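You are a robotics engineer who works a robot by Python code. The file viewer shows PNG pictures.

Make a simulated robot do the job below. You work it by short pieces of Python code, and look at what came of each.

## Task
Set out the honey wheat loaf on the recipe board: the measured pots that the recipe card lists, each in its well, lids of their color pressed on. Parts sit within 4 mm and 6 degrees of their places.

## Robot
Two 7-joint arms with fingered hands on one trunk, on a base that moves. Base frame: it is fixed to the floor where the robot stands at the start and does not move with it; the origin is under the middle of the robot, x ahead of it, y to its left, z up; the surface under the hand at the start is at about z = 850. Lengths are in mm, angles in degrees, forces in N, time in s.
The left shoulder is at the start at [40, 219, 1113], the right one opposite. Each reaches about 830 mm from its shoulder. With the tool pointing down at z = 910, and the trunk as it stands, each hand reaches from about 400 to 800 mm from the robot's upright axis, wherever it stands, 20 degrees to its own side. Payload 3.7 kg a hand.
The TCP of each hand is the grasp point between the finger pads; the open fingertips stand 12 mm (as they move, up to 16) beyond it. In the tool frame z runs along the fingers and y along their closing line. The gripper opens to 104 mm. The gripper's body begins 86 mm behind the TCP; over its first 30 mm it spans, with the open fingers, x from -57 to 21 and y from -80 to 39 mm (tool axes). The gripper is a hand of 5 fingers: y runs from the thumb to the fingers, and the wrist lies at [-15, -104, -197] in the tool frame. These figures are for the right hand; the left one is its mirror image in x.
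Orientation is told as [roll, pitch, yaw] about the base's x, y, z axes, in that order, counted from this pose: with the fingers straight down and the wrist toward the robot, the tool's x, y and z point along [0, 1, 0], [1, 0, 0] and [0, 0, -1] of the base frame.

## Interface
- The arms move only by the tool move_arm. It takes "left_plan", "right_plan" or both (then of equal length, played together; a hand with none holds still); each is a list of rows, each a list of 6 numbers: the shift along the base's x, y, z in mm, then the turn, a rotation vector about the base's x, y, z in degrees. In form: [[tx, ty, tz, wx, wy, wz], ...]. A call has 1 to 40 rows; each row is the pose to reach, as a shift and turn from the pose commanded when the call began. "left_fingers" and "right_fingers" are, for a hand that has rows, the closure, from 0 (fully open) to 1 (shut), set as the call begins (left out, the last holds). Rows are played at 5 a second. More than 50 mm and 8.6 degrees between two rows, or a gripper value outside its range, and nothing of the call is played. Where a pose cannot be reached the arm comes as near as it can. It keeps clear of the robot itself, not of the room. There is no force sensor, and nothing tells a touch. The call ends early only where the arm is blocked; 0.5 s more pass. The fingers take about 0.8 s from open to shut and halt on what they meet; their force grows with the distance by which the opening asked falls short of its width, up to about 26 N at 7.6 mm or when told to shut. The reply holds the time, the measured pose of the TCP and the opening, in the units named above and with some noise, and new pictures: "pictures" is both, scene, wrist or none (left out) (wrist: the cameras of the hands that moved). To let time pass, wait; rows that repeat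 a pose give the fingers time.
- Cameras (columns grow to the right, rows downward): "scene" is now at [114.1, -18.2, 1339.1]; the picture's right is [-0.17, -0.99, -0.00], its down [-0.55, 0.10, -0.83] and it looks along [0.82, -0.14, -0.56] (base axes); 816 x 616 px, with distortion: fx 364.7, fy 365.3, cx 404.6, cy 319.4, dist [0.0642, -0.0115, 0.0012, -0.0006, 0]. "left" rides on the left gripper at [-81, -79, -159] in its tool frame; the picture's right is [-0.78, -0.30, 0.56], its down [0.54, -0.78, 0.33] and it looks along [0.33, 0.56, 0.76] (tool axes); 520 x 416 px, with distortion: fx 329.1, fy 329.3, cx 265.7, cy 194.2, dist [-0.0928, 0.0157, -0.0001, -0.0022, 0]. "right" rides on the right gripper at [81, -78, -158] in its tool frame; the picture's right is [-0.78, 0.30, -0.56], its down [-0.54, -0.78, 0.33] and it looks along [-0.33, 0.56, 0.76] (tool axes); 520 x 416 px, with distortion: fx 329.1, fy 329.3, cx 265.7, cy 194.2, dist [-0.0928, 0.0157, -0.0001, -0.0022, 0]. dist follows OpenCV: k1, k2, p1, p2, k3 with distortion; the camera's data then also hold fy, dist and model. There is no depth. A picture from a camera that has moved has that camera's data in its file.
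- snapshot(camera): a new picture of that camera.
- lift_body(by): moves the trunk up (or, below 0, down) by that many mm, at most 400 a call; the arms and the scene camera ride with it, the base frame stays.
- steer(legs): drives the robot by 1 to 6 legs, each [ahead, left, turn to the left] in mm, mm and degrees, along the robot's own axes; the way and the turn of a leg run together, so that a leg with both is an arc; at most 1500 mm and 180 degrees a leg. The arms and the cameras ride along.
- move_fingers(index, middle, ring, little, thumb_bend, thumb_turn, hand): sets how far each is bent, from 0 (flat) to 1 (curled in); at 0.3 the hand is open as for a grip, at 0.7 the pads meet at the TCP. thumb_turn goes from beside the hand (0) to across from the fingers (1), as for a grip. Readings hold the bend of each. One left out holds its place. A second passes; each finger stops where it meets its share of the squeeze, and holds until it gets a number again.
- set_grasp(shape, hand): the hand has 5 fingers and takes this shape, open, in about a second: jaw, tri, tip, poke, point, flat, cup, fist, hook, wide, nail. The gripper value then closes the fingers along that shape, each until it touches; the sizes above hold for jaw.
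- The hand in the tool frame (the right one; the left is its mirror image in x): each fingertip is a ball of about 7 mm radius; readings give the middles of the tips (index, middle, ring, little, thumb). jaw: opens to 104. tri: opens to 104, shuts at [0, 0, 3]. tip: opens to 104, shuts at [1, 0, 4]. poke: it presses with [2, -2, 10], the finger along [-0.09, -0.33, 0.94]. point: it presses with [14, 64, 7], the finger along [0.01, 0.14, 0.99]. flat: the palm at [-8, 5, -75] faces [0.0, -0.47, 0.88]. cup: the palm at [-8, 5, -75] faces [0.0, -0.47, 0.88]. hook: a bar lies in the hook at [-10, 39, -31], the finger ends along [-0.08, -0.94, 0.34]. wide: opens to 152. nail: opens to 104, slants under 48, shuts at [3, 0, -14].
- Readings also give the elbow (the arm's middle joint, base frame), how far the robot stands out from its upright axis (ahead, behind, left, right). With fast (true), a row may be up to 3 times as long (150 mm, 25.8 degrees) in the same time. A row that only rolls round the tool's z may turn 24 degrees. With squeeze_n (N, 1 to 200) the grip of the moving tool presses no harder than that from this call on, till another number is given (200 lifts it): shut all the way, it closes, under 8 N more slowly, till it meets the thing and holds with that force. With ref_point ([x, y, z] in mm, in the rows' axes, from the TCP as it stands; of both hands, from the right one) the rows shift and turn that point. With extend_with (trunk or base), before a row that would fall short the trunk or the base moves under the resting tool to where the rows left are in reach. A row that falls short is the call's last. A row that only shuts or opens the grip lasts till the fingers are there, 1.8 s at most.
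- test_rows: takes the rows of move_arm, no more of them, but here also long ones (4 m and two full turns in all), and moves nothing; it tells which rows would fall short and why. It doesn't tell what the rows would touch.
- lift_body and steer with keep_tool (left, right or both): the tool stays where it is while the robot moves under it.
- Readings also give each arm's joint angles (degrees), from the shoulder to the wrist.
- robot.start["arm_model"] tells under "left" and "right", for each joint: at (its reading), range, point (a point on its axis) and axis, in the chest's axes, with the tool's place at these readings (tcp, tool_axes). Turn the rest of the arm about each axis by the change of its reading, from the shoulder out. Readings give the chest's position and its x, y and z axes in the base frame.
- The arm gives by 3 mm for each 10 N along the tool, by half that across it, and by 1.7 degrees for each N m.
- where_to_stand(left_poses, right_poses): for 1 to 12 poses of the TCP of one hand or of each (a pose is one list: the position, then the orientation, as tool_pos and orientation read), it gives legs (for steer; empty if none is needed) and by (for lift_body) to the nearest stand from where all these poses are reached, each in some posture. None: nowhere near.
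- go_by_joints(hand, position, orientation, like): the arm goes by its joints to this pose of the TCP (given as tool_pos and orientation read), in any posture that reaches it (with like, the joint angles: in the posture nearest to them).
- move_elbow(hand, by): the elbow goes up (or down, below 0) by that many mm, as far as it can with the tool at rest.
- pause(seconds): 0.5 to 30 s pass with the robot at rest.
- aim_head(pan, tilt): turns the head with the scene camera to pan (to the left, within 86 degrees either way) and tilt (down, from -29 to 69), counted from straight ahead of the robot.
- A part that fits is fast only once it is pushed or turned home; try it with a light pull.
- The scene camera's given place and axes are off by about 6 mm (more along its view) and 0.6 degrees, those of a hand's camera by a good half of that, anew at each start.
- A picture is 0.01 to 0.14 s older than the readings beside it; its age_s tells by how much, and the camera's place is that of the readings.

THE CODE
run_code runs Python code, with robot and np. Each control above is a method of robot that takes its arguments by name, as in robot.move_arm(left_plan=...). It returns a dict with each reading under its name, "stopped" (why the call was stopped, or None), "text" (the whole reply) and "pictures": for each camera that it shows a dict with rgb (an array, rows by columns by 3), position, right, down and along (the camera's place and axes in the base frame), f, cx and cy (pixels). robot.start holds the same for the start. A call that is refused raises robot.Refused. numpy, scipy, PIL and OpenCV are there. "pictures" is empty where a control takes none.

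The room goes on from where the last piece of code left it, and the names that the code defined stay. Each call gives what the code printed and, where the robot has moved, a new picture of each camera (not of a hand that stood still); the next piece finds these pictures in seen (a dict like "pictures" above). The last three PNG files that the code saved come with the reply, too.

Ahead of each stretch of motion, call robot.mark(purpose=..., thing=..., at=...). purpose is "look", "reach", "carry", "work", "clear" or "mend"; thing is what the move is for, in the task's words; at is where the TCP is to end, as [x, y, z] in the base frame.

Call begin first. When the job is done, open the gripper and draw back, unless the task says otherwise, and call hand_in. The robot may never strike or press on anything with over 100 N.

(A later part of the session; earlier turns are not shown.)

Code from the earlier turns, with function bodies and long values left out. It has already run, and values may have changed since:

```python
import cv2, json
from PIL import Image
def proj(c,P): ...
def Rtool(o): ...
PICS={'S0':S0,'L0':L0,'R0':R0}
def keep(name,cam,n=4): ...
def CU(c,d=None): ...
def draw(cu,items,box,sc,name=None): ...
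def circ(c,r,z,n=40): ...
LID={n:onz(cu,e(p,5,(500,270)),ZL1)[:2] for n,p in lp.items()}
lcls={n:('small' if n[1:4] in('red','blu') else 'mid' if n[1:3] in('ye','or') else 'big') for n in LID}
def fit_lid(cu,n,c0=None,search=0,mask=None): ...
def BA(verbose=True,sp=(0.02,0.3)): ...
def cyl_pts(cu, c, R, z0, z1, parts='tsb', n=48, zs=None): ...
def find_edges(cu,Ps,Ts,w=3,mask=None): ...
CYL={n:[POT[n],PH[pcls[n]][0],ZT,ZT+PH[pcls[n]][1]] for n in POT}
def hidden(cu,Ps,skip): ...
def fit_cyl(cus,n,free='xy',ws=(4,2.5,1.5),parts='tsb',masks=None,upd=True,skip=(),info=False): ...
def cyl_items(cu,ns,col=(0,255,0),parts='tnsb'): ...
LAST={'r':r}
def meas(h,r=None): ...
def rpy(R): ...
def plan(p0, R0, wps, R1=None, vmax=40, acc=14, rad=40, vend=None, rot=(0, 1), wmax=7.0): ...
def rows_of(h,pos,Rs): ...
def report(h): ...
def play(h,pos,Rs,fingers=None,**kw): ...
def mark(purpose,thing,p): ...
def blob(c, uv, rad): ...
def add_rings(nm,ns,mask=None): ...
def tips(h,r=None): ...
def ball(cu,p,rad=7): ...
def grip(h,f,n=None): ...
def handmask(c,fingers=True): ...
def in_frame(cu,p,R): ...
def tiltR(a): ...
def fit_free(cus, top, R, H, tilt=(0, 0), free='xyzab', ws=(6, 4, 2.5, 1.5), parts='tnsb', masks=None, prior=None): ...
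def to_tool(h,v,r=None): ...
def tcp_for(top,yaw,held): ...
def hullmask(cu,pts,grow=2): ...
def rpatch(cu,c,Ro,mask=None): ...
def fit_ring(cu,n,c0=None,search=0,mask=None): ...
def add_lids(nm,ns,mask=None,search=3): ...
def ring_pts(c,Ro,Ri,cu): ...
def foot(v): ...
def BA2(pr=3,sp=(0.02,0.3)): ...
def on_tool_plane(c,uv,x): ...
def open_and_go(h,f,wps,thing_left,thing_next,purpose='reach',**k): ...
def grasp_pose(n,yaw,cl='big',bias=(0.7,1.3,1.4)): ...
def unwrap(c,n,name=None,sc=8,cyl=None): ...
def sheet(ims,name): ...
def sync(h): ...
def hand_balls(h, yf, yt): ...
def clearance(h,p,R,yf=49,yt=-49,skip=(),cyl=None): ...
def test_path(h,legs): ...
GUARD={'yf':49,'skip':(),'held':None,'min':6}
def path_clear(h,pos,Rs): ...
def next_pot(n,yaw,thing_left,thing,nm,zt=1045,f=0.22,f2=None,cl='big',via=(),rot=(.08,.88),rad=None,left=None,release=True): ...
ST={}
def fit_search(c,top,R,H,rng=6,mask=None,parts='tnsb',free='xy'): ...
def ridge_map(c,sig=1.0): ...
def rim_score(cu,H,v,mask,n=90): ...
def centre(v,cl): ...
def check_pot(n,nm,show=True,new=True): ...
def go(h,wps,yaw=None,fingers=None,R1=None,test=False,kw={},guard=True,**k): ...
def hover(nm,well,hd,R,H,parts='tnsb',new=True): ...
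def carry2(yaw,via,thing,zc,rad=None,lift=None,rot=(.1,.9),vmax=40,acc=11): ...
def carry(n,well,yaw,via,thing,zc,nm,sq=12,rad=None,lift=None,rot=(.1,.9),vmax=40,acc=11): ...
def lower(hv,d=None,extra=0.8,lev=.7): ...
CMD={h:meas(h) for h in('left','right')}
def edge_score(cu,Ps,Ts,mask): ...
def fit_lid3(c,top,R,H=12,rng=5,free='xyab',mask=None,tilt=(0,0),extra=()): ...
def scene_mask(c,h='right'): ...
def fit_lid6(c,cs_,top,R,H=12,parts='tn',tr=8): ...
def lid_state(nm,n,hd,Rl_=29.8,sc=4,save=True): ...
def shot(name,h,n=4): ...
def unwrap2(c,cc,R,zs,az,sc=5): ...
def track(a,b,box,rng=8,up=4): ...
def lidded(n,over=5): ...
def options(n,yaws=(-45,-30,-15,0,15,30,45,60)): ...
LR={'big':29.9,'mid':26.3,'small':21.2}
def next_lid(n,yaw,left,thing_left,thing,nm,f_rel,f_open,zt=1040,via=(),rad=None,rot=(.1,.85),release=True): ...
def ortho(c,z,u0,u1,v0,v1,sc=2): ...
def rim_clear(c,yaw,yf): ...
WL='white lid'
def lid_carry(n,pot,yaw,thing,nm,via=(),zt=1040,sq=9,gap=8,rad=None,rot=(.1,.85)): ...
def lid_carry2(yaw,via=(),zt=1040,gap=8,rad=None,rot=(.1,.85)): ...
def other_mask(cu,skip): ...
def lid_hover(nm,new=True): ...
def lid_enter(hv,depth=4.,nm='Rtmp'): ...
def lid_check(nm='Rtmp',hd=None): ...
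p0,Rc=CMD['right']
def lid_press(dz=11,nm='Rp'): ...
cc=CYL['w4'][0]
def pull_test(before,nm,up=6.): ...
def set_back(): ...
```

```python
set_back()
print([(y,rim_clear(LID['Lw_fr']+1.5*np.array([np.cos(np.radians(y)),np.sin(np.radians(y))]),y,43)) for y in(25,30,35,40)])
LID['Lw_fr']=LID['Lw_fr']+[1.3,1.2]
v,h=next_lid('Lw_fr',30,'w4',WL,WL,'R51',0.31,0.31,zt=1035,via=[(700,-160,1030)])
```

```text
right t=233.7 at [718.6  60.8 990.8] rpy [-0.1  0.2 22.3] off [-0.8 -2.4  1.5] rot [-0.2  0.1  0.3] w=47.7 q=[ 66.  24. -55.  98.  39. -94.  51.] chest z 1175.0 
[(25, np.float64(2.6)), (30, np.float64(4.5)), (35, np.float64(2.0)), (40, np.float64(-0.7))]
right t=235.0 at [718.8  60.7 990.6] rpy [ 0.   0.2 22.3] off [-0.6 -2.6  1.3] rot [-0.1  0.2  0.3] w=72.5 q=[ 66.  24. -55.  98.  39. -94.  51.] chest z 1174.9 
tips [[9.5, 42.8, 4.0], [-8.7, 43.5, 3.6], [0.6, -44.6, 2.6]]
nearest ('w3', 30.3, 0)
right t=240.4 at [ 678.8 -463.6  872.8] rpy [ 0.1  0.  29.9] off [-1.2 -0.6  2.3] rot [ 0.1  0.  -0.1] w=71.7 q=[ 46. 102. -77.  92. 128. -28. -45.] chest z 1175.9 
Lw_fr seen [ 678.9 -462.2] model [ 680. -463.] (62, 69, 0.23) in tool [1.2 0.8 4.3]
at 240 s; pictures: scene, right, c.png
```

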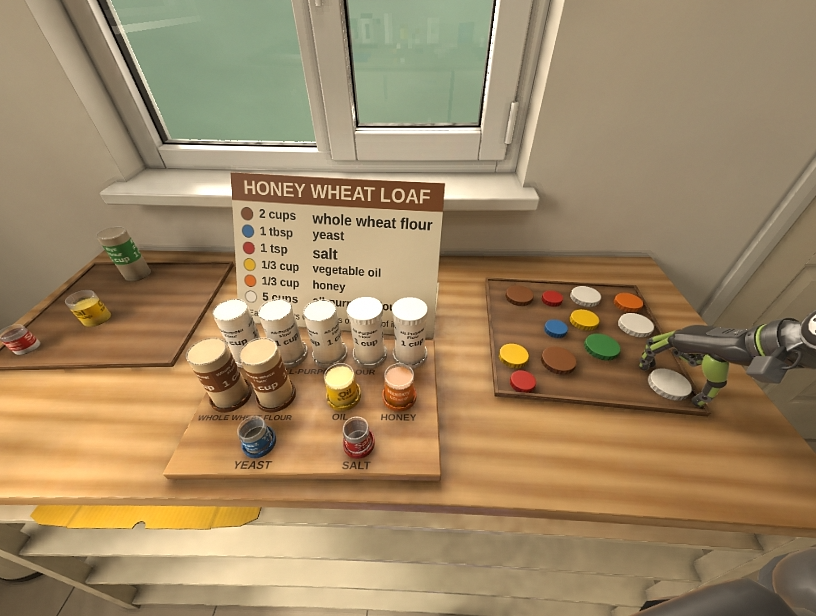

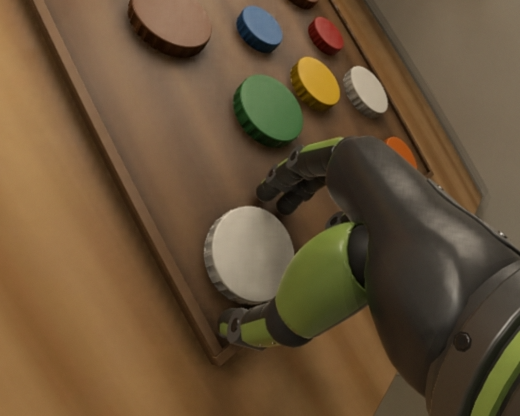

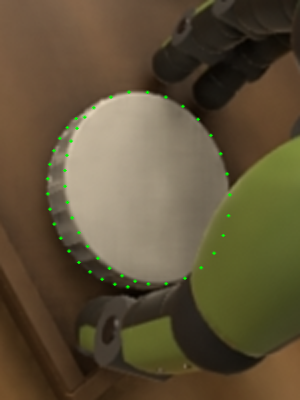

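```python
def lid_carry(n,pot,yaw,thing,nm,via=(),zt=1040,sq=9,gap=7,rad=None,rot=(.1,.85),zc=871.2):
    Rl=LR[lcls[n]]; p0,Rc=CMD['right']; dz=float(np.clip(meas('right')[0][2]-zc,0,2)); dz=dz if dz>.7 else 0
    r=play('right',[p0-[0,0,dz]],[Rc],1,squeeze_n=sq); print('tips',[r['right_fingertips'][i] for i in(0,1,4)])
    cg=shot(nm+'g','right',3); p,R=meas('right'); v,q,g=fit_lid3(cg,p+R@np.array([0,0,3.2]),Rl,rng=4); hd=to_tool('right',v)[0]; print('gripped',v[:5],q,hd)
    if abs(r['right_width']-(2*Rl-7))>5 or np.hypot(*v[3:5])>5: raise RuntimeError('odd grip')
    CYL.pop(n); ST.update(hd=np.array([hd[0]*.7,hd[1]*.7,3.2]),Rl=Rl,pot=pot,nm=nm,thing=thing); CMD['right']=(p0.copy()-[0,0,dz],Rc)
    return lid_carry2(yaw,via,zt,gap,rad,rot)
hv=lid_carry('Lw_fr','w3',25,WL,'R52',via=[(700,-150,1045)])
if np.hypot(*hv['d'])<5 and np.hypot(*hv['tilt'])<5: v=lid_enter(hv,5,'R53')
```

```text
right t=241.2 at [ 679.7 -463.1  869.4] rpy [ 0.1  0.  30. ] off [-0.4 -0.1  0.5] rot [ 0.1  0.  -0. ] w=57.1 q=[ 46. 102. -77.  92. 128. -28. -45.] chest z 1175.9 
tips [[8.8, 34.9, 3.3], [-8.9, 34.8, 3.8], [-0.1, -36.6, 2.5]]
gripped [ 682.4 -462.4  866.2   -0.2   -1.1] (54, 62, 0.17) [-0.8  2.7  3.2]
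nearest ('load/on_w4', np.float64(17.8), 25)
right t=247.4 at [ 716.1  138.1 1008.6] rpy [-0.2  0.  25.2] off [-0.9 -2.5  2. ] rot [-0.2 -0.1  0.2] w=52.1 q=[ 71.  12. -56.  86.  36. -94.  48.] chest z 1173.6 
lid hand [ 719.1  139.  1005.4    1.1   -1.7] (47, 58, 0.17) scene [ 718.4  138.8 1005.4   -0.2   -1.1] (61, 67, 0.14) in tool [-0.5  3.1  3.2] w 52.1
  pot [719.5 141.3] (46, 49, 0.13) d [0.  2.1]
  pot [718.5 141.2] (60, 71, 0.24) d [-0.1  2.4]
correction [-0.2  2.2] gap 8.8 dz -0.2 tilt [ 0.5 -1.4]
right t=248.9 at [715.2 140.5 995.4] rpy [-0.2  0.  25.2] off [-1.7 -2.3  2.6] rot [-0.2 -0.1  0.2] w=52.1 q=[ 70.  12. -57.  86.  35. -92.  49.] chest z 1173.6 
moved [ -0.9   2.3 -13.2] asked [ -0.2   2.2 -13.8]
lid [714.7 139.9 993.7  -1.   -0.3] (63, 76, 0.21) over rim 9.3 by scene 6.6 (42, 42, 0.12) foot-pot [-4.2 -1.3] w 52.1
at 249 s; pictures: scene, right, a.png, b.png
```

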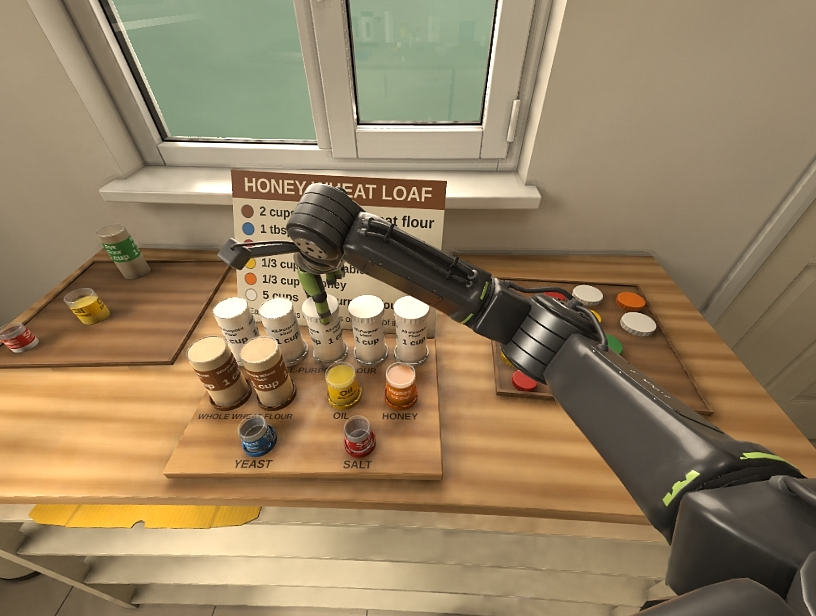

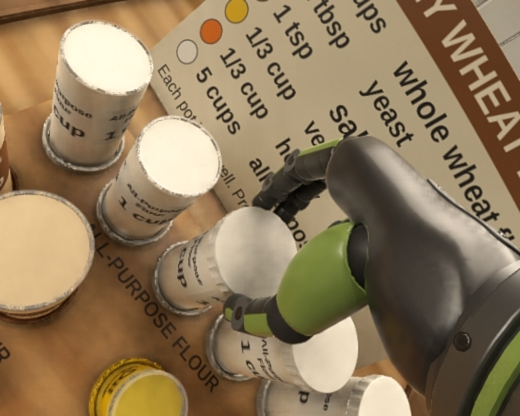

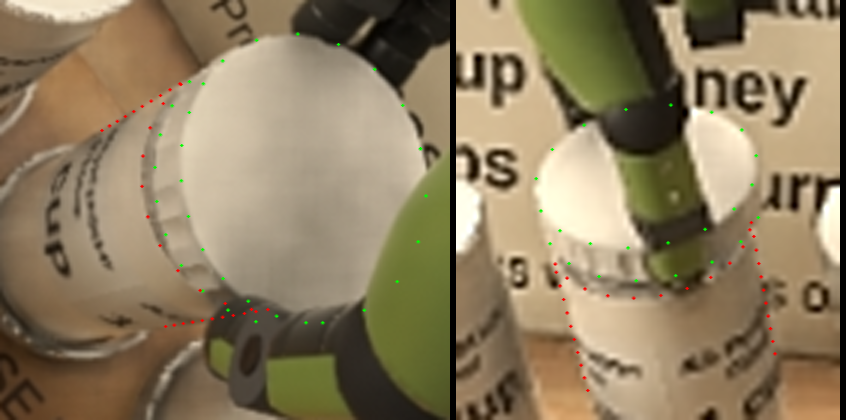

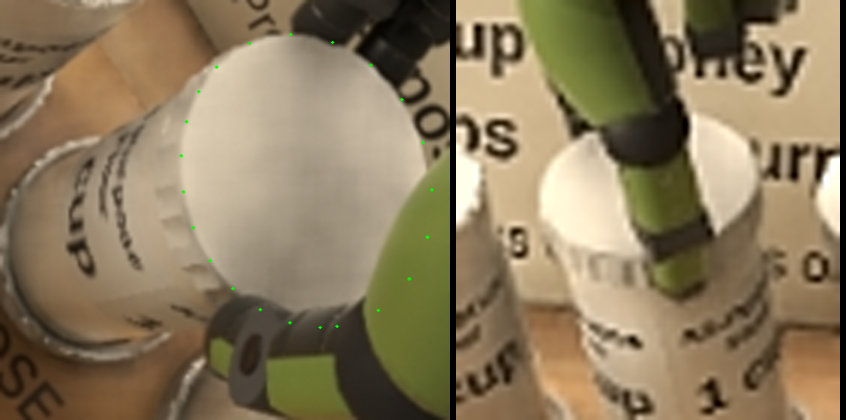

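```python
def lid_press(dz=14,nm='Rp',d=(0,0)):
    p0,Rc=CMD['right']; z0=meas('right')[0][2]; mark('work',ST['thing'],p0-[0,0,3]); d=np.r_[d,0]
    play('right',[p0+d-[0,0,dz*f] for f in(.12,.3,.55,.8,1)],[Rc]*5,1,squeeze_n=22); print('sank',round(z0-meas('right')[0][2],1),'of',dz)
    return lid_check(nm,hd=ST['hd']-[0,0,2])
def finish(nm,dz=15,d=(0,0),up=4.8):
    v=lid_press(dz,nm,d); z1=CYL[ST['pot']][3]
    if np.hypot(*v[3:5])>3.5 or v[2]-z1>7.5: print('NOT DOWN'); return False
    out=pull_test(nm,nm+'u',up); ok=all(2<o[1] for o in out if o[2]>.75) and any(o[2]>.75 for o in out)
    print('fast' if ok else 'UNSURE'); return ok
if finish('R54',15,(1,0)):
    set_back(); Image.open('c.png').save('a.png')
    v,h=next_lid('Lw_r',34,'w3',WL,WL,'R55',0.3,0.3,zt=1035,via=[(720,-160,1030)])
```

```text
right t=250.2 at [716.9 141.3 989.5] rpy [ 0.  -0.4 25.2] off [-0.9 -1.5 11.7] rot [ 0.2 -0.4  0.2] w=48.3 q=[ 69.  12. -57.  85.  35. -91.  48.] chest z 1173.3 
sank 5.9 of 15
lid [720.  141.3 988.1  -1.   -0.2] (68, 78, 0.15) over rim 3.7 by scene 5.1 (43, 43, 0.24) foot-pot [1.1 0.2] w 48.3
right t=251.3 at [716.  140.5 995.2] rpy [-0.2  0.2 25.1] off [-1.8 -2.3  0.9] rot [-0.3  0.1  0.1] w=47.2 q=[ 70.  12. -58.  86.  36. -92.  49.] chest z 1172.2 
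hand rose 5.7 label rose [('s', 3.2, 0.93), ('hand', 8.0, 0.77)]
fast
right t=252.0 at [715.9 140.3 991. ] rpy [-0.1  0.2 25.2] off [-1.9 -2.5  1.3] rot [-0.2  0.1  0.2] w=47.1 q=[ 70.  12. -58.  85.  36. -92.  49.] chest z 1172.3 
right t=253.3 at [716.1 141.1 989.9] rpy [-0.2 -0.2 25.2] off [-1.7 -1.7  0.2] rot [-0.1 -0.3  0.2] w=73.3 q=[ 70.  12. -58.  86.  36. -92.  49.] chest z 1172.3 
tips [[9.3, 44.4, 3.8], [-8.8, 43.8, 4.1], [-0.2, -44.9, 3.3]]
nearest ('Lor', 7.4, 23)
right t=259.3 at [ 826.3 -471.   873.2] rpy [ 0.2 -0.1 34.1] off [-1.  -0.8  2.7] rot [0.2 0.  0.1] w=73.1 q=[ 41.  64. -22.  46.  90. -66. -52.] chest z 1173.8 
Lw_r seen [ 828.5 -468.8] model [ 827.3 -470.2] (72, 76, 0.22) in tool [0.5 3.  4.7]
at 259 s; pictures: scene, right, b.png, a.png, c.png
```

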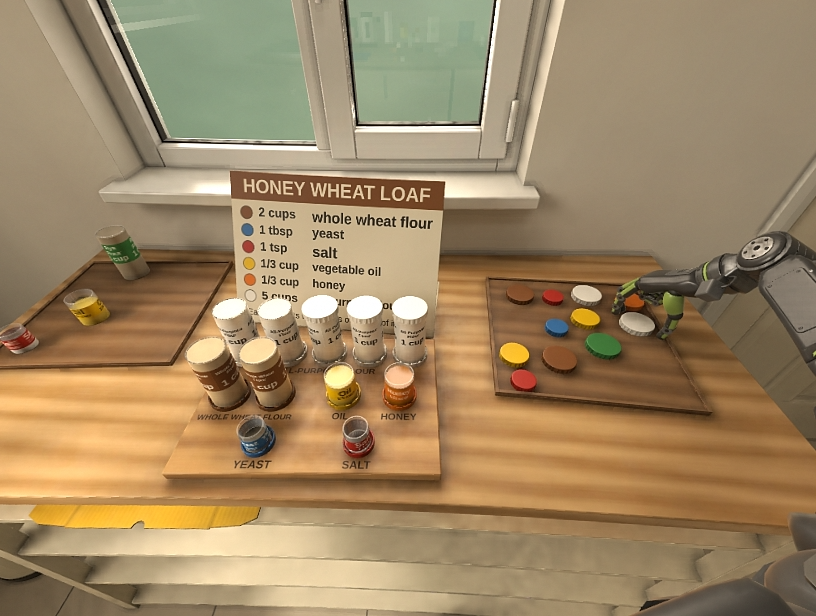

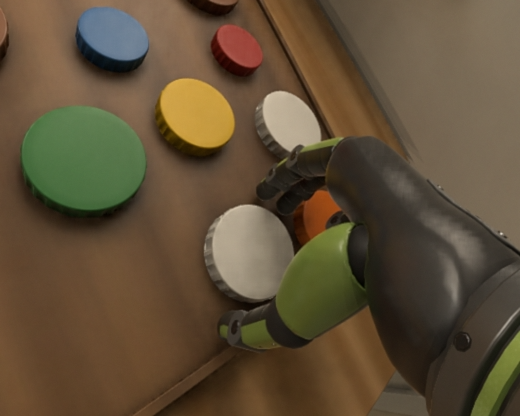

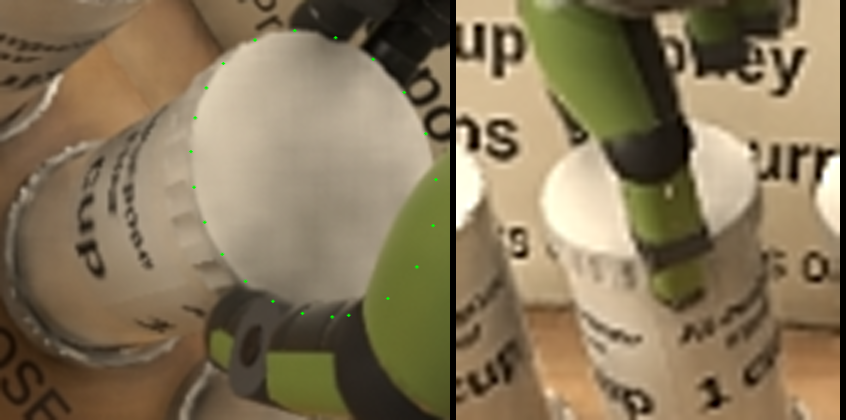

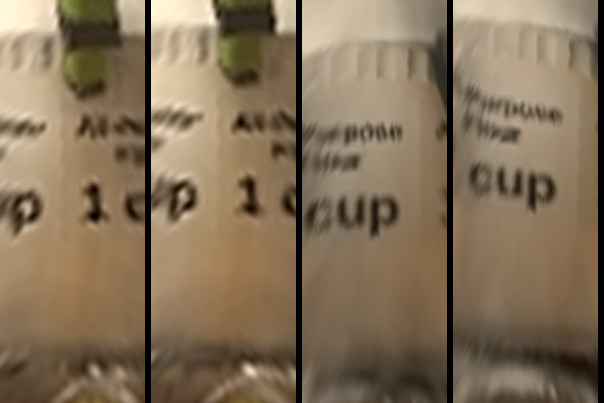

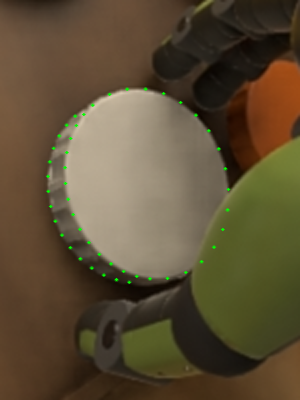

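```python
OFF=np.array([1.,2.,-1.5])
_tcp_for=tcp_for
def lid_carry2(yaw,via=(),zt=1040,gap=8,rad=None,rot=(.1,.85)):
    hd,Rl,pot,nm,thing=[ST[k] for k in('hd','Rl','pot','nm','thing')]; cc,Rp,z0,z1=CYL[pot]
    tg=tcp_for([cc[0],cc[1],z1+gap+12],yaw,hd)+OFF; p0,R0=CMD['right']; mark('carry',thing,tg-[0,0,gap+7])
    GUARD.update(yf=Rl+6,skip=(pot,),held=(hd,Rl,12))
    pos,Rs=plan(p0+[0,0,4],R0,[[p0[0],p0[1],960]]+[list(x) for x in via]+[[tg[0],tg[1],zt],tg+[0,0,2]],Rtool([0,0,yaw]),rad=rad or [50]+[80]*len(via)+[28],rot=rot,vmax=42,acc=11)
    pos=np.vstack([p0+[0,0,4],pos,tg]); Rs=[R0]+Rs+[Rs[-1]]
    w=path_clear('right',pos,Rs); t=robot.test_rows(right_plan=rows_of('right',pos,Rs))['text']
    if w[1]<5 or not t.startswith('every row'): raise RuntimeError(str(w)+t)
    print('nearest',w); play('right',pos,Rs)
    return lid_hover(nm)
def entered(v):
    z1=CYL[ST['pot']][3]; return np.hypot(*v[3:5])<3.2 and v[2]-z1<10.5
hv=lid_carry('Lw_r','w2',28,WL,'R56',via=[(720,-150,1045)],gap=8)
if np.hypot(*hv['d'])<5 and np.hypot(*hv['tilt'])<5:
    hv['d']=hv['d']+[.6,0]; v=lid_enter(hv,5,'R57'); print(entered(v))
```

```text
right t=259.9 at [ 825.  -471.4  869.7] rpy [ 0.2 -0.1 34.1] off [-2.2 -1.2  1.2] rot [0.2 0.  0.1] w=61.7 q=[ 40.  64. -22.  46.  90. -66. -52.] chest z 1173.8 
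tips [[8.8, 36.8, 3.9], [-9.1, 37.5, 4.3], [-0.1, -39.0, 2.9]]
gripped [ 826.8 -469.9  866.5   -0.4   -0.1] (58, 65, 0.11) [0.2 2.3 3.2]
Traceback (most recent call last):
  File "code81", line 16, in <module>
    hv=lid_carry('Lw_r','w2',28,WL,'R56',via=[(720,-150,1045)],gap=8)
  File "code79", line 6, in lid_carry
    if abs(r['right_width']-(2*Rl-7))>5 or np.hypot(*v[3:5])>5: raise RuntimeError('odd grip')
                                                                ^^^^^^^^^^^^^^^^^^^^^^^^^^^^^^
RuntimeError: odd grip
at 260 s; pictures: scene, right
```

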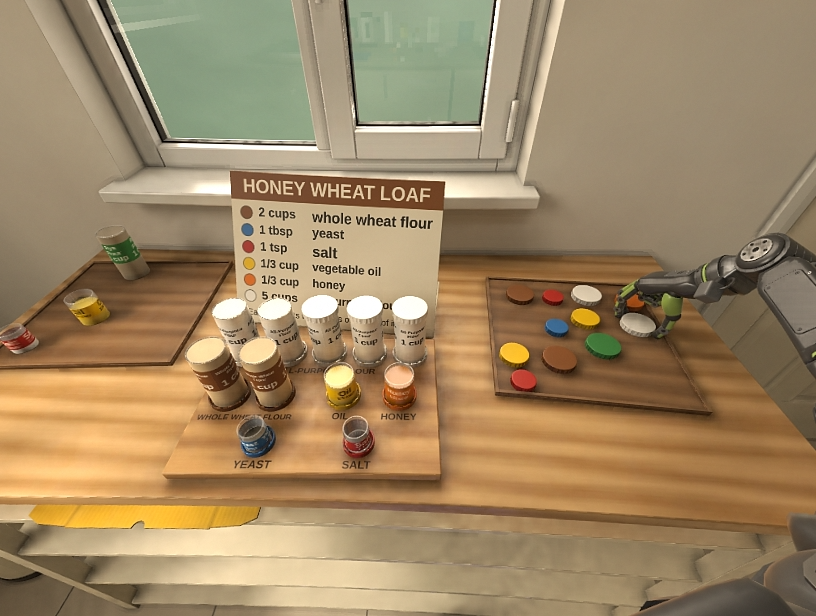

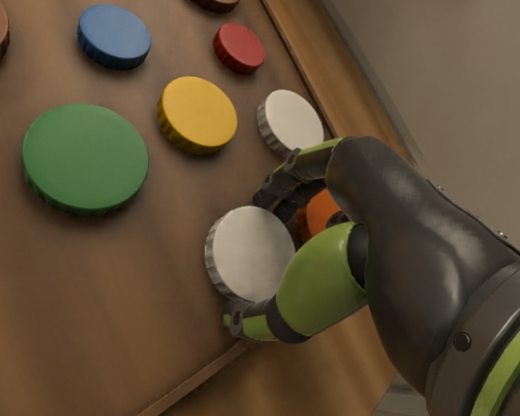

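```python
ZG=869.
def lid_carry(n,pot,yaw,thing,nm,via=(),zt=1040,sq=9,gap=8,rad=None,rot=(.1,.85)):
    Rl=LR[lcls[n]]; r=grip('right',1,sq)
    cg=shot(nm+'g','right',3); p,R=meas('right'); v,q,g=fit_lid3(cg,p+R@np.array([0,0,3.2]),Rl,rng=4); hd=to_tool('right',v)[0]; print('gripped',v[:5],q,hd)
    if abs(r['right_width']-(2*Rl-7))>5 or np.hypot(*v[3:5])>5: raise RuntimeError('odd grip')
    CYL.pop(n); ST.update(hd=np.array([hd[0]*.7,hd[1]*.7,3.]),Rl=Rl,pot=pot,nm=nm,thing=thing)
    return lid_carry2(yaw,via,zt,gap,rad,rot)
hv=lid_carry('Lw_r','w2',28,WL,'R56',via=[(720,-150,1045)],gap=8)
if np.hypot(*hv['d'])<5 and np.hypot(*hv['tilt'])<5:
    hv['d']=hv['d']+[.6,0]; v=lid_enter(hv,5,'R57'); print(entered(v))
```

```text
right t=260.8 at [ 824.9 -471.7  869.5] rpy [ 0.2 -0.1 34.1] off [-2.3 -1.6  1. ] rot [0.2 0.  0.1] w=52.8 q=[ 40.  64. -22.  46.  90. -66. -52.] chest z 1173.8 
tips [[8.6, 33.2, 5.0], [-7.9, 33.2, 3.9], [0.7, -36.3, 3.0]]
gripped [ 827.1 -470.2  866.3   -0.6   -0.4] (55, 62, 0.13) [0.1 2.6 3.2]
nearest ('Lor', 9.3, 0)
right t=267.4 at [ 714.8  215.2 1008.4] rpy [-0.2 -0.2 28.1] off [-1.6 -1.8  2.5] rot [-0.1 -0.3  0.1] w=51.7 q=[ 75.  -0. -59.  69.  35. -87.  46.] chest z 1176.4 
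lid hand [ 715.3  214.7 1005.4    3.1    1.8] (52, 58, 0.22) scene [ 716.8  214.8 1005.4    2.7    2.1] (65, 68, 0.14) in tool [-0.6  0.2  3. ] w 51.7
  pot [717.1 217.3] (39, 45, 0.14) d [2.2 1.9]
  pot [718.6 217.4] (51, 64, 0.19) d [2.2 2.1]
correction [2.1 2. ] gap 8.9 dz -0.1 tilt [2.9 2. ]
right t=269.0 at [717.4 218.2 995.3] rpy [-2.6 -0.2 28. ] off [-1.3 -1.2  3.3] rot [-0.2 -0.  -0. ] w=51.4 q=[ 75.  -2. -60.  67.  33. -86.  45.] chest z 1176.4 
moved [  2.6   3.1 -13.1] asked [  2.3   2.5 -13.9]
lid [720.1 218.  991.9  -0.8   0.1] (68, 77, 0.17) over rim 7.5 by scene 9.7 (19, 44, 0.56) foot-pot [3.  2.1] w 51.4
True
at 269 s; pictures: scene, right, a.png, b.png
```

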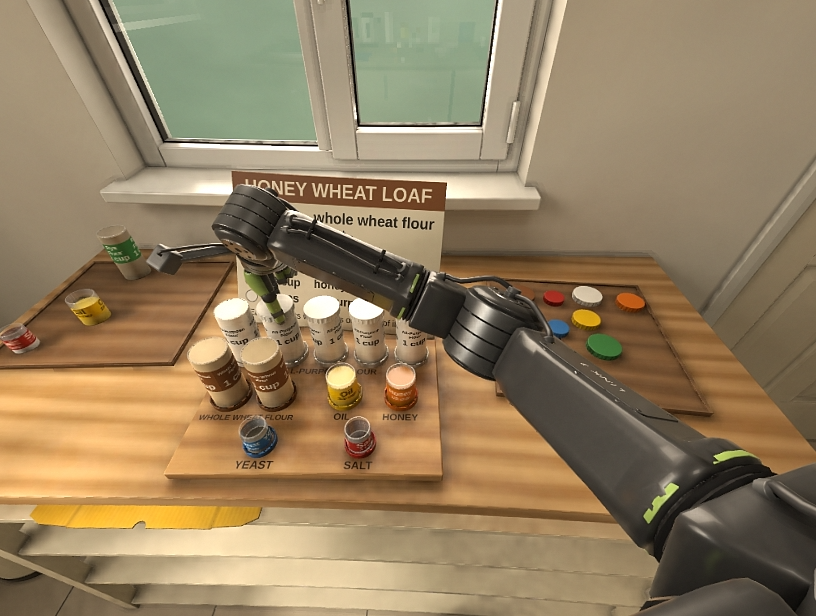

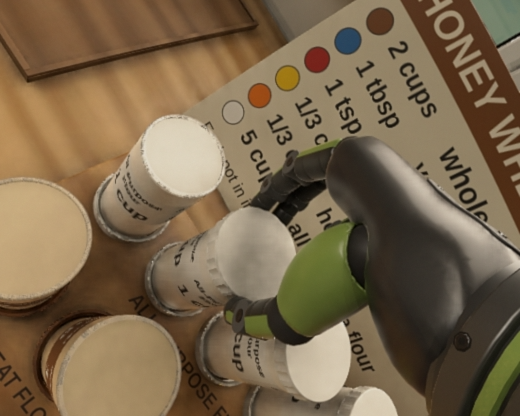

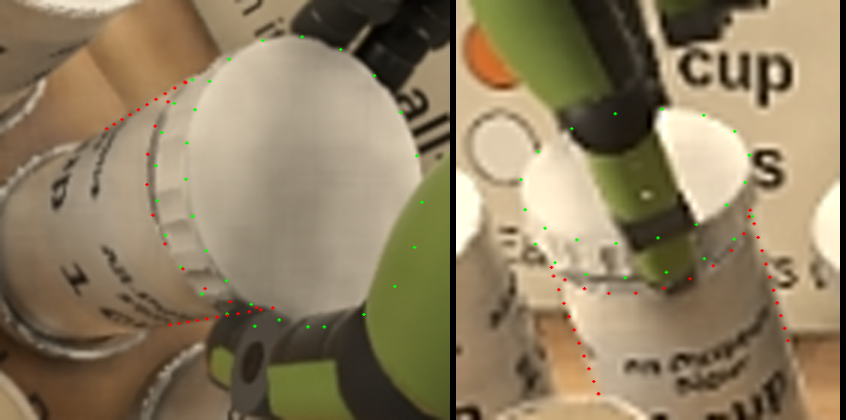

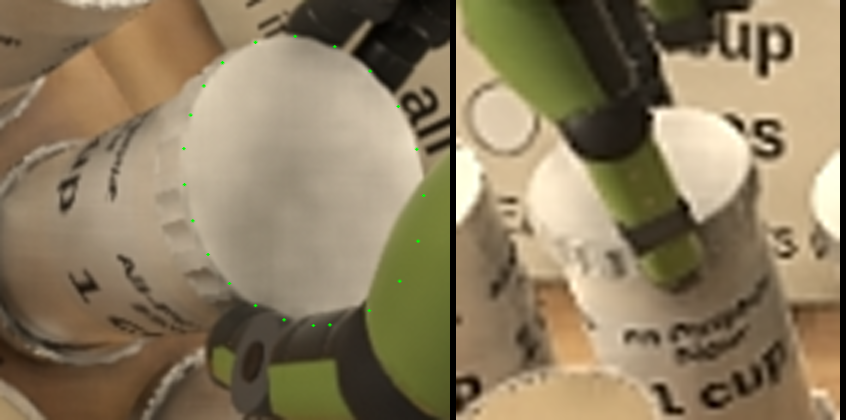

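```python
print(LAST['r']['right_elbow'])
if finish('R58',15,(-.5,-.3)):
    set_back(); Image.open('c.png').save('a.png')
    v,h=next_lid('Lw_b',50,'w2',WL,WL,'R59',0.3,0.3,zt=1040,via=[(720,-150,1035)])
    print(LAST['r']['right_elbow'])
```

```text
[505.7, -250.6, 1103.8]
right t=270.2 at [717.6 217.9 988. ] rpy [-2.4 -0.7 28.1] off [-0.6 -1.2 11. ] rot [ 0.2 -0.4  0.1] w=48.4 q=[ 74.  -2. -61.  67.  33. -85.  46.] chest z 1176.2 
sank 7.3 of 15
lid [718.2 217.1 988.9  -0.8   0.9] (70, 79, 0.13) over rim 4.5 by scene 6.4 (30, 43, 0.27) foot-pot [1.  1.1] w 48.4
right t=271.4 at [718.1 217.5 993.5] rpy [-2.6 -0.2 28. ] off [-0.2 -1.6  0.7] rot [-0.2 -0.  -0. ] w=47.8 q=[ 74.  -2. -60.  67.  33. -86.  45.] chest z 1174.9 
hand rose 5.5 label rose [('s', 3.2, 0.91), ('hand', 4.2, 0.98)]
fast
right t=272.1 at [718.  217.9 990.4] rpy [-2.6 -0.3 28. ] off [-0.3 -1.2  2.2] rot [-0.1 -0.1 -0. ] w=46.9 q=[ 74.  -2. -60.  67.  33. -86.  45.] chest z 1175.0 
right t=273.4 at [717.7 218.  990.8] rpy [-2.6 -0.3 28. ] off [-0.6 -1.1  2.6] rot [-0.1 -0.1 -0. ] w=75.0 q=[ 74.  -2. -60.  67.  33. -86.  45.] chest z 1175.0 
tips [[8.5, 43.6, 4.0], [-8.7, 43.8, 3.9], [0.4, -44.7, 2.9]]
Traceback (most recent call last):
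  File "code83", line 5, in <module>
    v,h=next_lid('Lw_b',50,'w2',WL,WL,'R59',0.3,0.3,zt=1040,via=[(720,-150,1035)])
        ~~~~~~~~^^^^^^^^^^^^^^^^^^^^^^^^^^^^^^^^^^^^^^^^^^^^^^^^^^^^^^^^^^^^^^^^^^
  File "code70", line 27, in next_lid
    if w[1]<4 or not t.startswith('every row'): raise RuntimeError(str(w)+t)
                                                ^^^^^^^^^^^^^^^^^^^^^^^^^^^^
RuntimeError: ('Lor', 14.2, 24)right hand would fall short: row 19, 20, 21, 22, 23, 24, 25 (row 19: the arm is stretched; short by 32.0 mm and 0.0 degrees; no clear posture reaches the last pose from here; it does with the base 71.0 mm ahead and -71.0 to the left; it does with the tool turned by [-25.0, -17.0, 0.0] degrees about the base axes; with extend_with the robot looks for a place from which the rows are in reach)
right fingertips at the last pose, as now bent (base frame): [[812.0, -594.0, 867.0], [822.0, -608.0, 867.0], [789.0, -651.0, 926.0], [795.0, -660.0, 932.0], [744.0, -652.0, 867.0]]
at 273 s; pictures: scene, right, b.png, c.png, a.png
```

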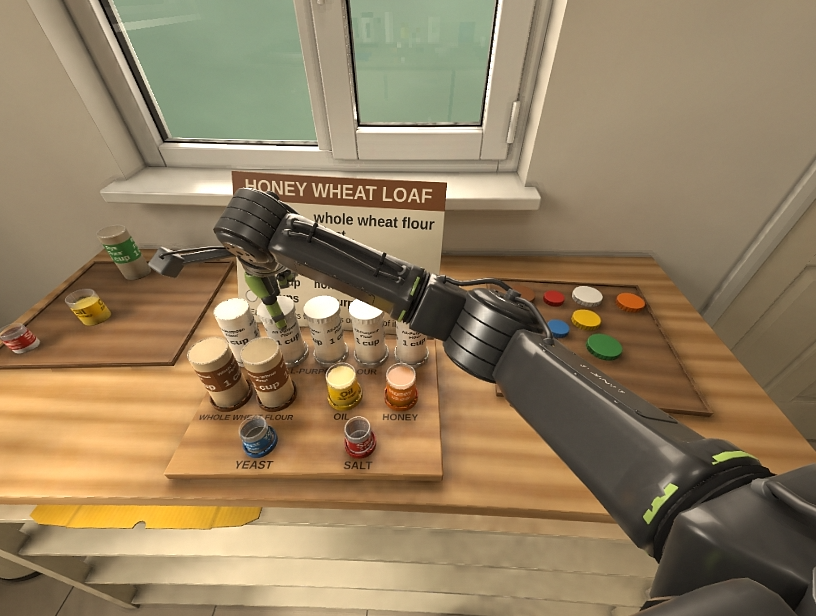

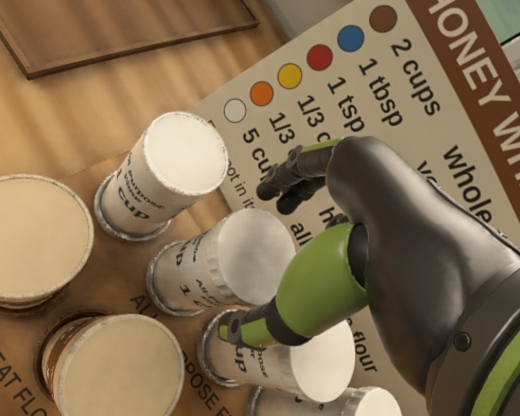

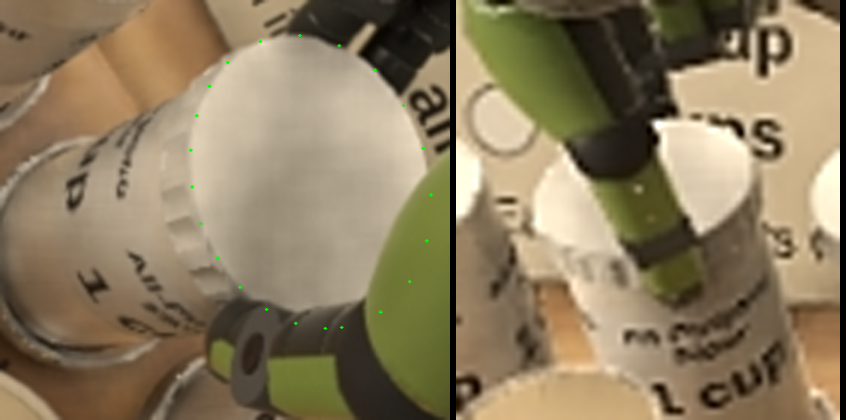

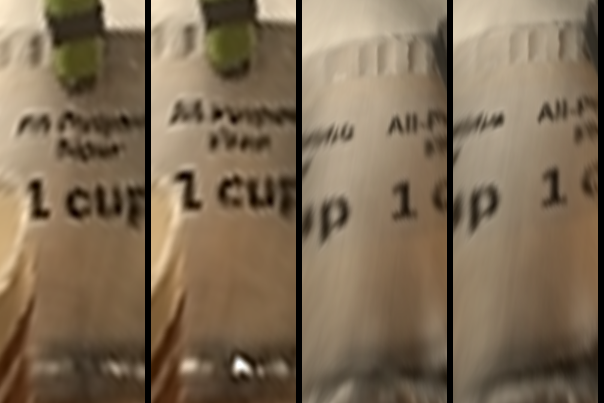

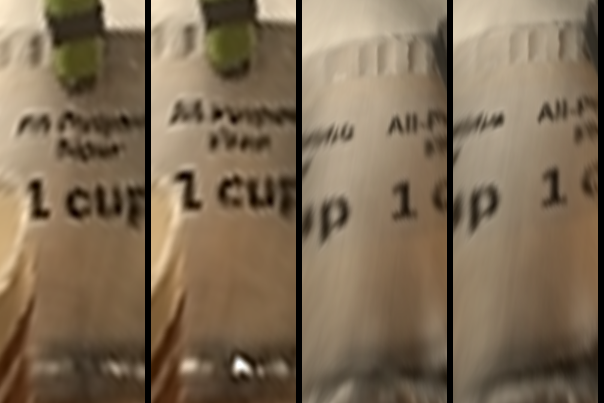

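```python
options('Lw_b',(-65,-60,-55,-50,-45))
v,h=next_lid('Lw_b',-55,'w2',WL,WL,'R59',0.3,0.3,zt=1040,via=[(720,-150,1035)],release=False)
print(LAST['r']['right_elbow'])
```

```text
Lw_b [(-65, 7.6, 10.8), (-60, 10.1, 7.9), (-55, 13.0, 5.3), (-50, 15.9, 3.0), (-45, 12.9, 1.0)]
nearest ('Lred_b', 12.2, 25)
right t=279.6 at [ 917.1 -403.6  870.1] rpy [ -0.1  -0.2 -54.9] off [-0.8 -3.3  1.1] rot [-0.2 -0.   0.1] w=75.0 q=[ 70.  44. -65.  38.  38. -71.  72.] chest z 1173.5 
Lw_b seen [ 916.6 -400.7] model [ 917.9 -400.3] (62, 65, 0.21) in tool [ 1.3 -2.7  1.6]
[439.1, -487.1, 1096.5]
at 280 s; pictures: scene, right, c.png
```

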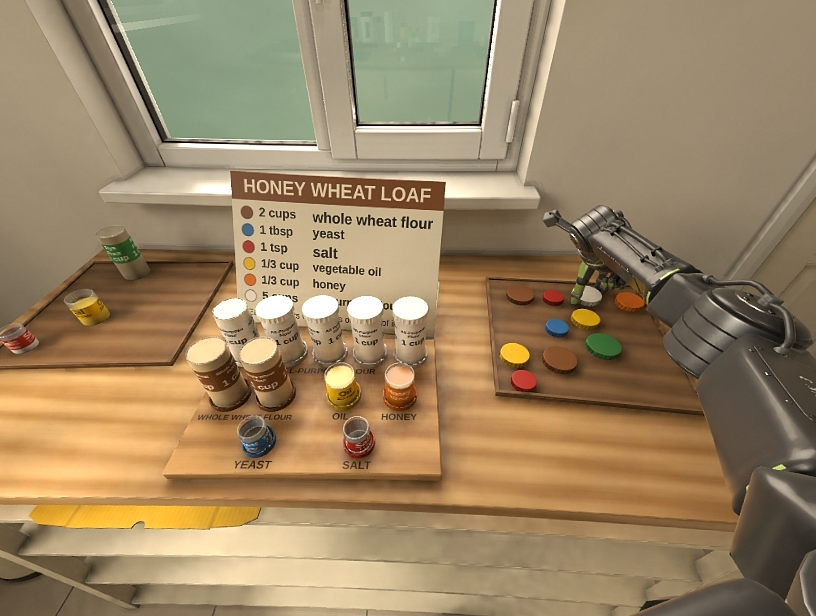

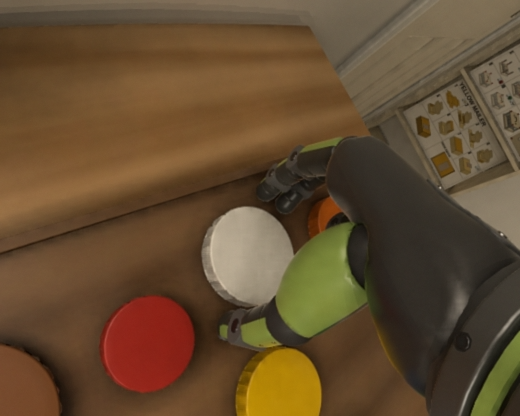

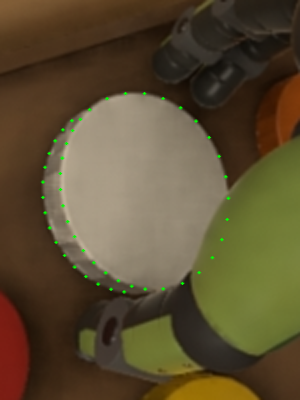

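```python
def place_lid(n,pot,yaw,thing,k,fwd=(.5,0),**kw):
    hv=lid_carry(n,pot,yaw,thing,'R%d'%k,**kw); ST['hv']=hv
    if np.hypot(*hv['d'])>5 or np.hypot(*hv['tilt'])>5: print('HOVER ODD'); return False
    hv['d']=hv['d']+fwd; v=lid_enter(hv,5,'R%de'%k); ok=entered(v); print('entered',ok); return ok
ok=place_lid('Lw_b','w1',36,WL,60,via=[(720,-150,1045)])
```

```text
right t=280.7 at [ 916.4 -403.2  870.1] rpy [ -0.1  -0.1 -54.8] off [-1.5 -2.9  1.1] rot [-0.1  0.   0.2] w=56.8 q=[ 70.  44. -65.  38.  38. -71.  72.] chest z 1173.5 
tips [[8.5, 33.3, 4.2], [-8.0, 34.1, 4.4], [0.0, -38.9, 2.5]]
gripped [ 916.8 -401.8  866.9   -0.7    0.3] (62, 63, 0.16) [ 1.2 -0.9  3.2]
nearest ('Lred_b', 17.9, 0)
right t=287.5 at [ 718.8  294.7 1008.9] rpy [ 0.  -0.1 35.9] off [-0.5  0.8  3. ] rot [ 0.1 -0.1 -0.1] w=51.7 q=[ 90. -12. -81.  42.  61. -66.  40.] chest z 1172.8 
lid hand [ 716.8  295.5 1005.9   -2.9    0.5] (46, 54, 0.28) scene [ 718.6  295.8 1005.9   -1.3    0.5] (53, 64, 0.1) in tool [ 1.8 -1.2  3. ] w 51.7
  pot [717.1 292.4] (24, 29, 0.14) d [ 0.4 -2.4]
  pot [717.2 292.5] (71, 91, 0.21) d [-1.3 -3. ]
correction [ 0.7 -2.4] gap 10.6 dz 1.1 tilt [-2.1  0.5]
right t=289.0 at [719.7 288.1 994.3] rpy [ 0.2 -0.3 36.1] off [-0.8 -3.3  4. ] rot [ 0.3 -0.1  0.1] w=51.8 q=[ 89. -10. -82.  44.  60. -65.  41.] chest z 1173.3 
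moved [  0.9  -6.6 -14.6] asked [  1.2  -2.4 -15.6]
lid [716.3 291.5 992.7   8.7  -3.5] (46, 72, 0.26) over rim 8.3 by scene 4.9 (12, 21, 0.34) foot-pot [-0.3  1.1] w 51.8
entered False
at 289 s; pictures: scene, right, a.png, b.png
```

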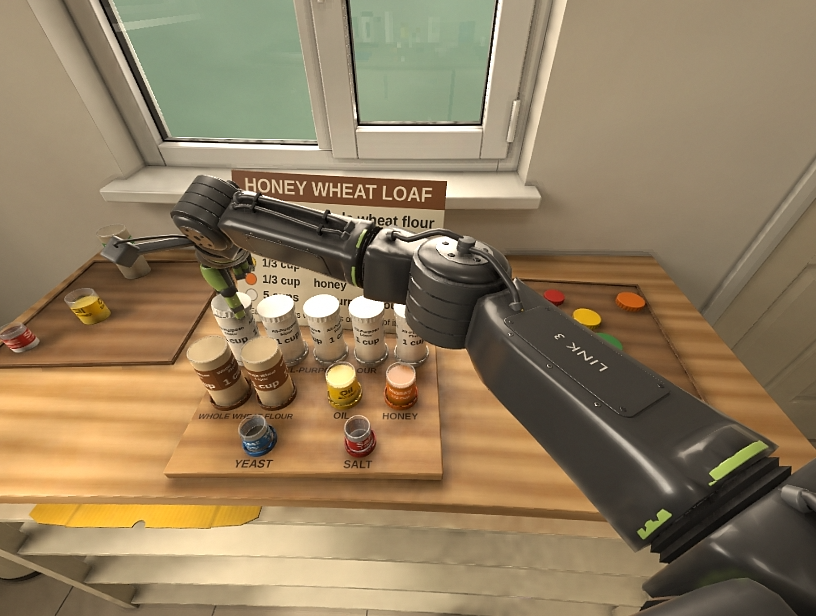

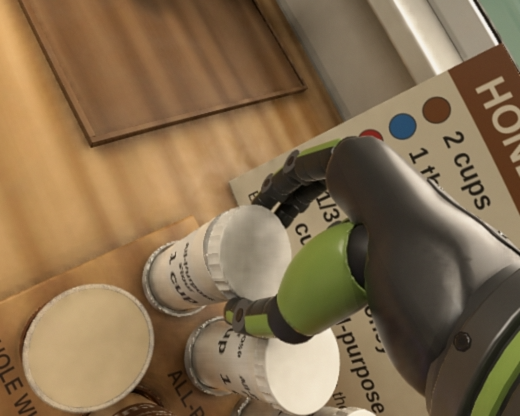

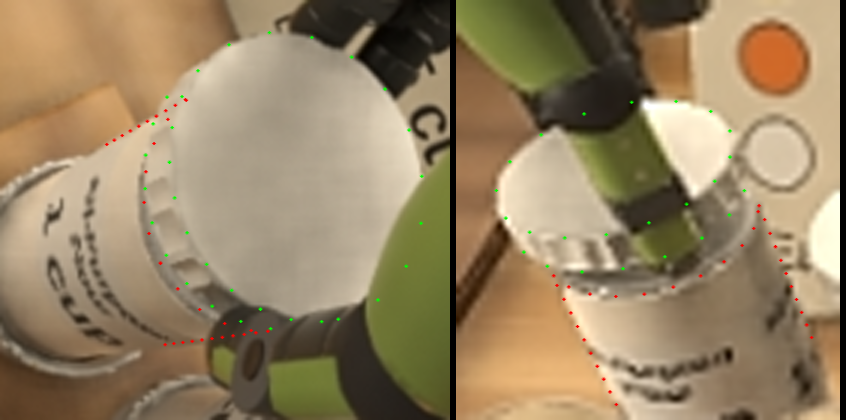

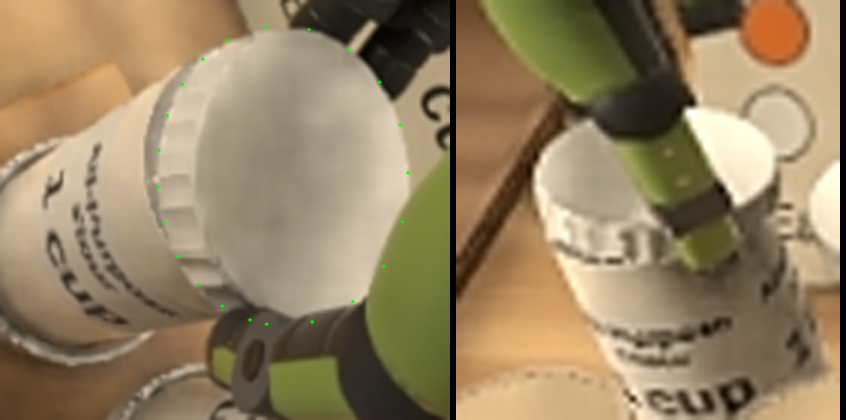

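```python
c,s_=PICS['R60e'],PICS['R60es']; p,R=meas('right'); cr,cs=CU(c),CU(s_)
v,q,g=fit_lid6(c,s_,p+R@ST['hd'],29.9,parts='tnb',tr=17); print(v,q,to_tool('right',v)[0],foot(v))
cc,Rp,z0,z1=CYL['w1']
for cu,m,gg in((cr,handmask(c),g[0]),(cs,scene_mask(s_),g[1])):
    print(fit_free([cu],[cc[0],cc[1],z1],Rp,60,free='xy',masks=[m&hullmask(cu,gg,1)&other_mask(cu,'w1')],ws=(2.5,1.6,1.2),parts='ns')[:2])
draw(cr,[(g[0][::2],(0,255,0))],(165,195,305,335),4,'a.png');
```

```text
[719.5 289.2 994.5   9.7   7.3  29.9  12. ] (86, 126, 0.31) [ 1.   0.4 -0.2] [718.  291.2 982.8]
(array([722.4, 294.7, 984.4,   0. ,   0. ,  27.6,  60. ]), (22, 32, 0.2))
(array([719.3, 294.5, 984.4,   0. ,   0. ,  27.6,  60. ]), (39, 48, 0.14))
at 289 s; pictures: a.png
```

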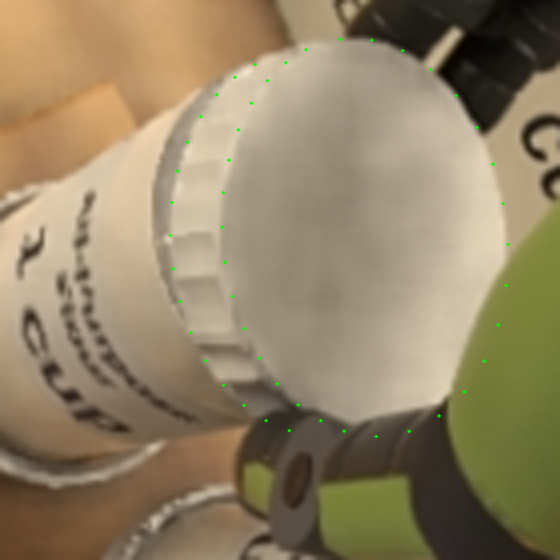

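```python
p0,Rc=CMD['right']; mark('mend',WL,p0+[0,0,16])
play('right',[p0+[0,0,3],p0+[-.3,.5,8],p0+[-.6,1.5,13],p0+[-.8,2,17]],[Rc]*4)
def lid_hover(nm,new=True,tilt0=(0,0),top0=None):
    hd,Rl,pot=ST['hd'],ST['Rl'],ST['pot']; cc,Rp,z0,z1=CYL[pot]
    if new: shot(nm,'right'); keep(nm+'s','scene',4)
    c,s_=PICS[nm],PICS[nm+'s']; cr,cs=CU(c),CU(s_); p,R=meas('right'); hm=handmask(c); sm=scene_mask(s_)
    v,q,g=fit_lid3(c,p+R@hd if top0 is None else top0,Rl,rng=4 if top0 is None else 1.5,tilt=tilt0)
    vs,qs,gs=fit_free([cs],v[:3],Rl,12,v[3:5],free='xyab',masks=[sm&other_mask(cs,pot)],ws=(1.8,1.2),parts='tnb',prior=[.01,.01,.1,.15,.15,.1,.1])
    print('lid hand',v[:5],q,'scene',vs[:5],qs,'in tool',to_tool('right',v)[0],'w',LAST['r']['right_width'])
    A=[];b=[];G=[]
    for cu,m,vv,gg,sd,qq in((cr,hm,v,g,.25,q),(cs,sm,vs,gs,.35,qs)):
        mm=m&hullmask(cu,gg[0],1 if cu is cs else 2)&other_mask(cu,pot)
        vp,qp,gp=fit_free([cu],[cc[0],cc[1],z1],Rp,min(z1-z0-10,60),free='xy',masks=[mm],ws=(2.5,1.6,1.2) if cu is cr else (1.5,1.1),parts='ns'); G.append(gp[0])
        f=foot(vv); d=vp[:2]-f[:2]; sl=(f[:2]-cu['position'][:2])/(cu['position'][2]-f[2]); print('  pot',vp[:2],qp,'d',d)
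        if min(qp[0],qq[0])<20: sd*=5
        A+=[[1/sd,0,-sl[0]/sd],[0,1/sd,-sl[1]/sd]]; b+=list(d/sd)
    x=np.linalg.lstsq(np.array(A+[[0,0,1/.9]]),np.array(b+[0]),rcond=None)[0]
    tilt=(v[3:5]+vs[3:5])/2; gap=foot(v)[2]-z1+x[2]; print('correction',x[:2],'gap',round(gap,1),'dz',round(x[2],1),'tilt',tilt)
    q0=proj(cs,[cc[0],cc[1],z1])[0].astype(int)
    sheet([draw(cr,[(g[0][::3],(0,255,0)),(G[0][::3],(255,0,0))],(155,195,305,335),3),draw(cs,[(gs[0][::4],(0,255,0)),(G[1][::3],(255,0,0))],(q0[0]-32,q0[1]-37,q0[0]+32,q0[1]+33),6)],'a.png')
    return dict(d=x[:2],gap=gap,tilt=tilt,v=v)
c=shot('R61','right'); s_=keep('R61s','scene',4); p,R=meas('right')
v,q,g=fit_lid6(c,s_,p+R@np.array([1,0,1.5]),29.9,parts='tnb',tr=15); print(v,q,to_tool('right',v)[0])
hv=lid_hover('R61',False,v[3:5],v[:3])
```

```text
right t=290.3 at [ 718.2  291.6 1008.9] rpy [-0.  -0.1 36. ] off [-1.6 -1.9  1.6] rot [ 0.1 -0.1 -0. ] w=51.8 q=[ 90. -11. -81.  43.  60. -67.  40.] chest z 1172.1 
[ 715.6  292.2 1006.3    2.5   -8.2   29.9   12. ] (86, 128, 0.32) [ 2.  -1.8  2.6]
lid hand [ 715.5  292.3 1006.3    3.6   -8.4] (49, 58, 0.18) scene [ 715.   291.3 1006.3    4.5   -4.7] (51, 71, 0.18) in tool [ 2.2 -1.8  2.6] w 51.8
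  pot [716.7 291.7] (28, 28, 0.12) d [-0.6 -1.4]
  pot [717.6 292.8] (53, 75, 0.21) d [1.6 0.5]
correction [-1.6 -1.2] gap 7.9 dz -2.2 tilt [ 4.  -6.6]
at 290 s; pictures: scene, right, a.png
```

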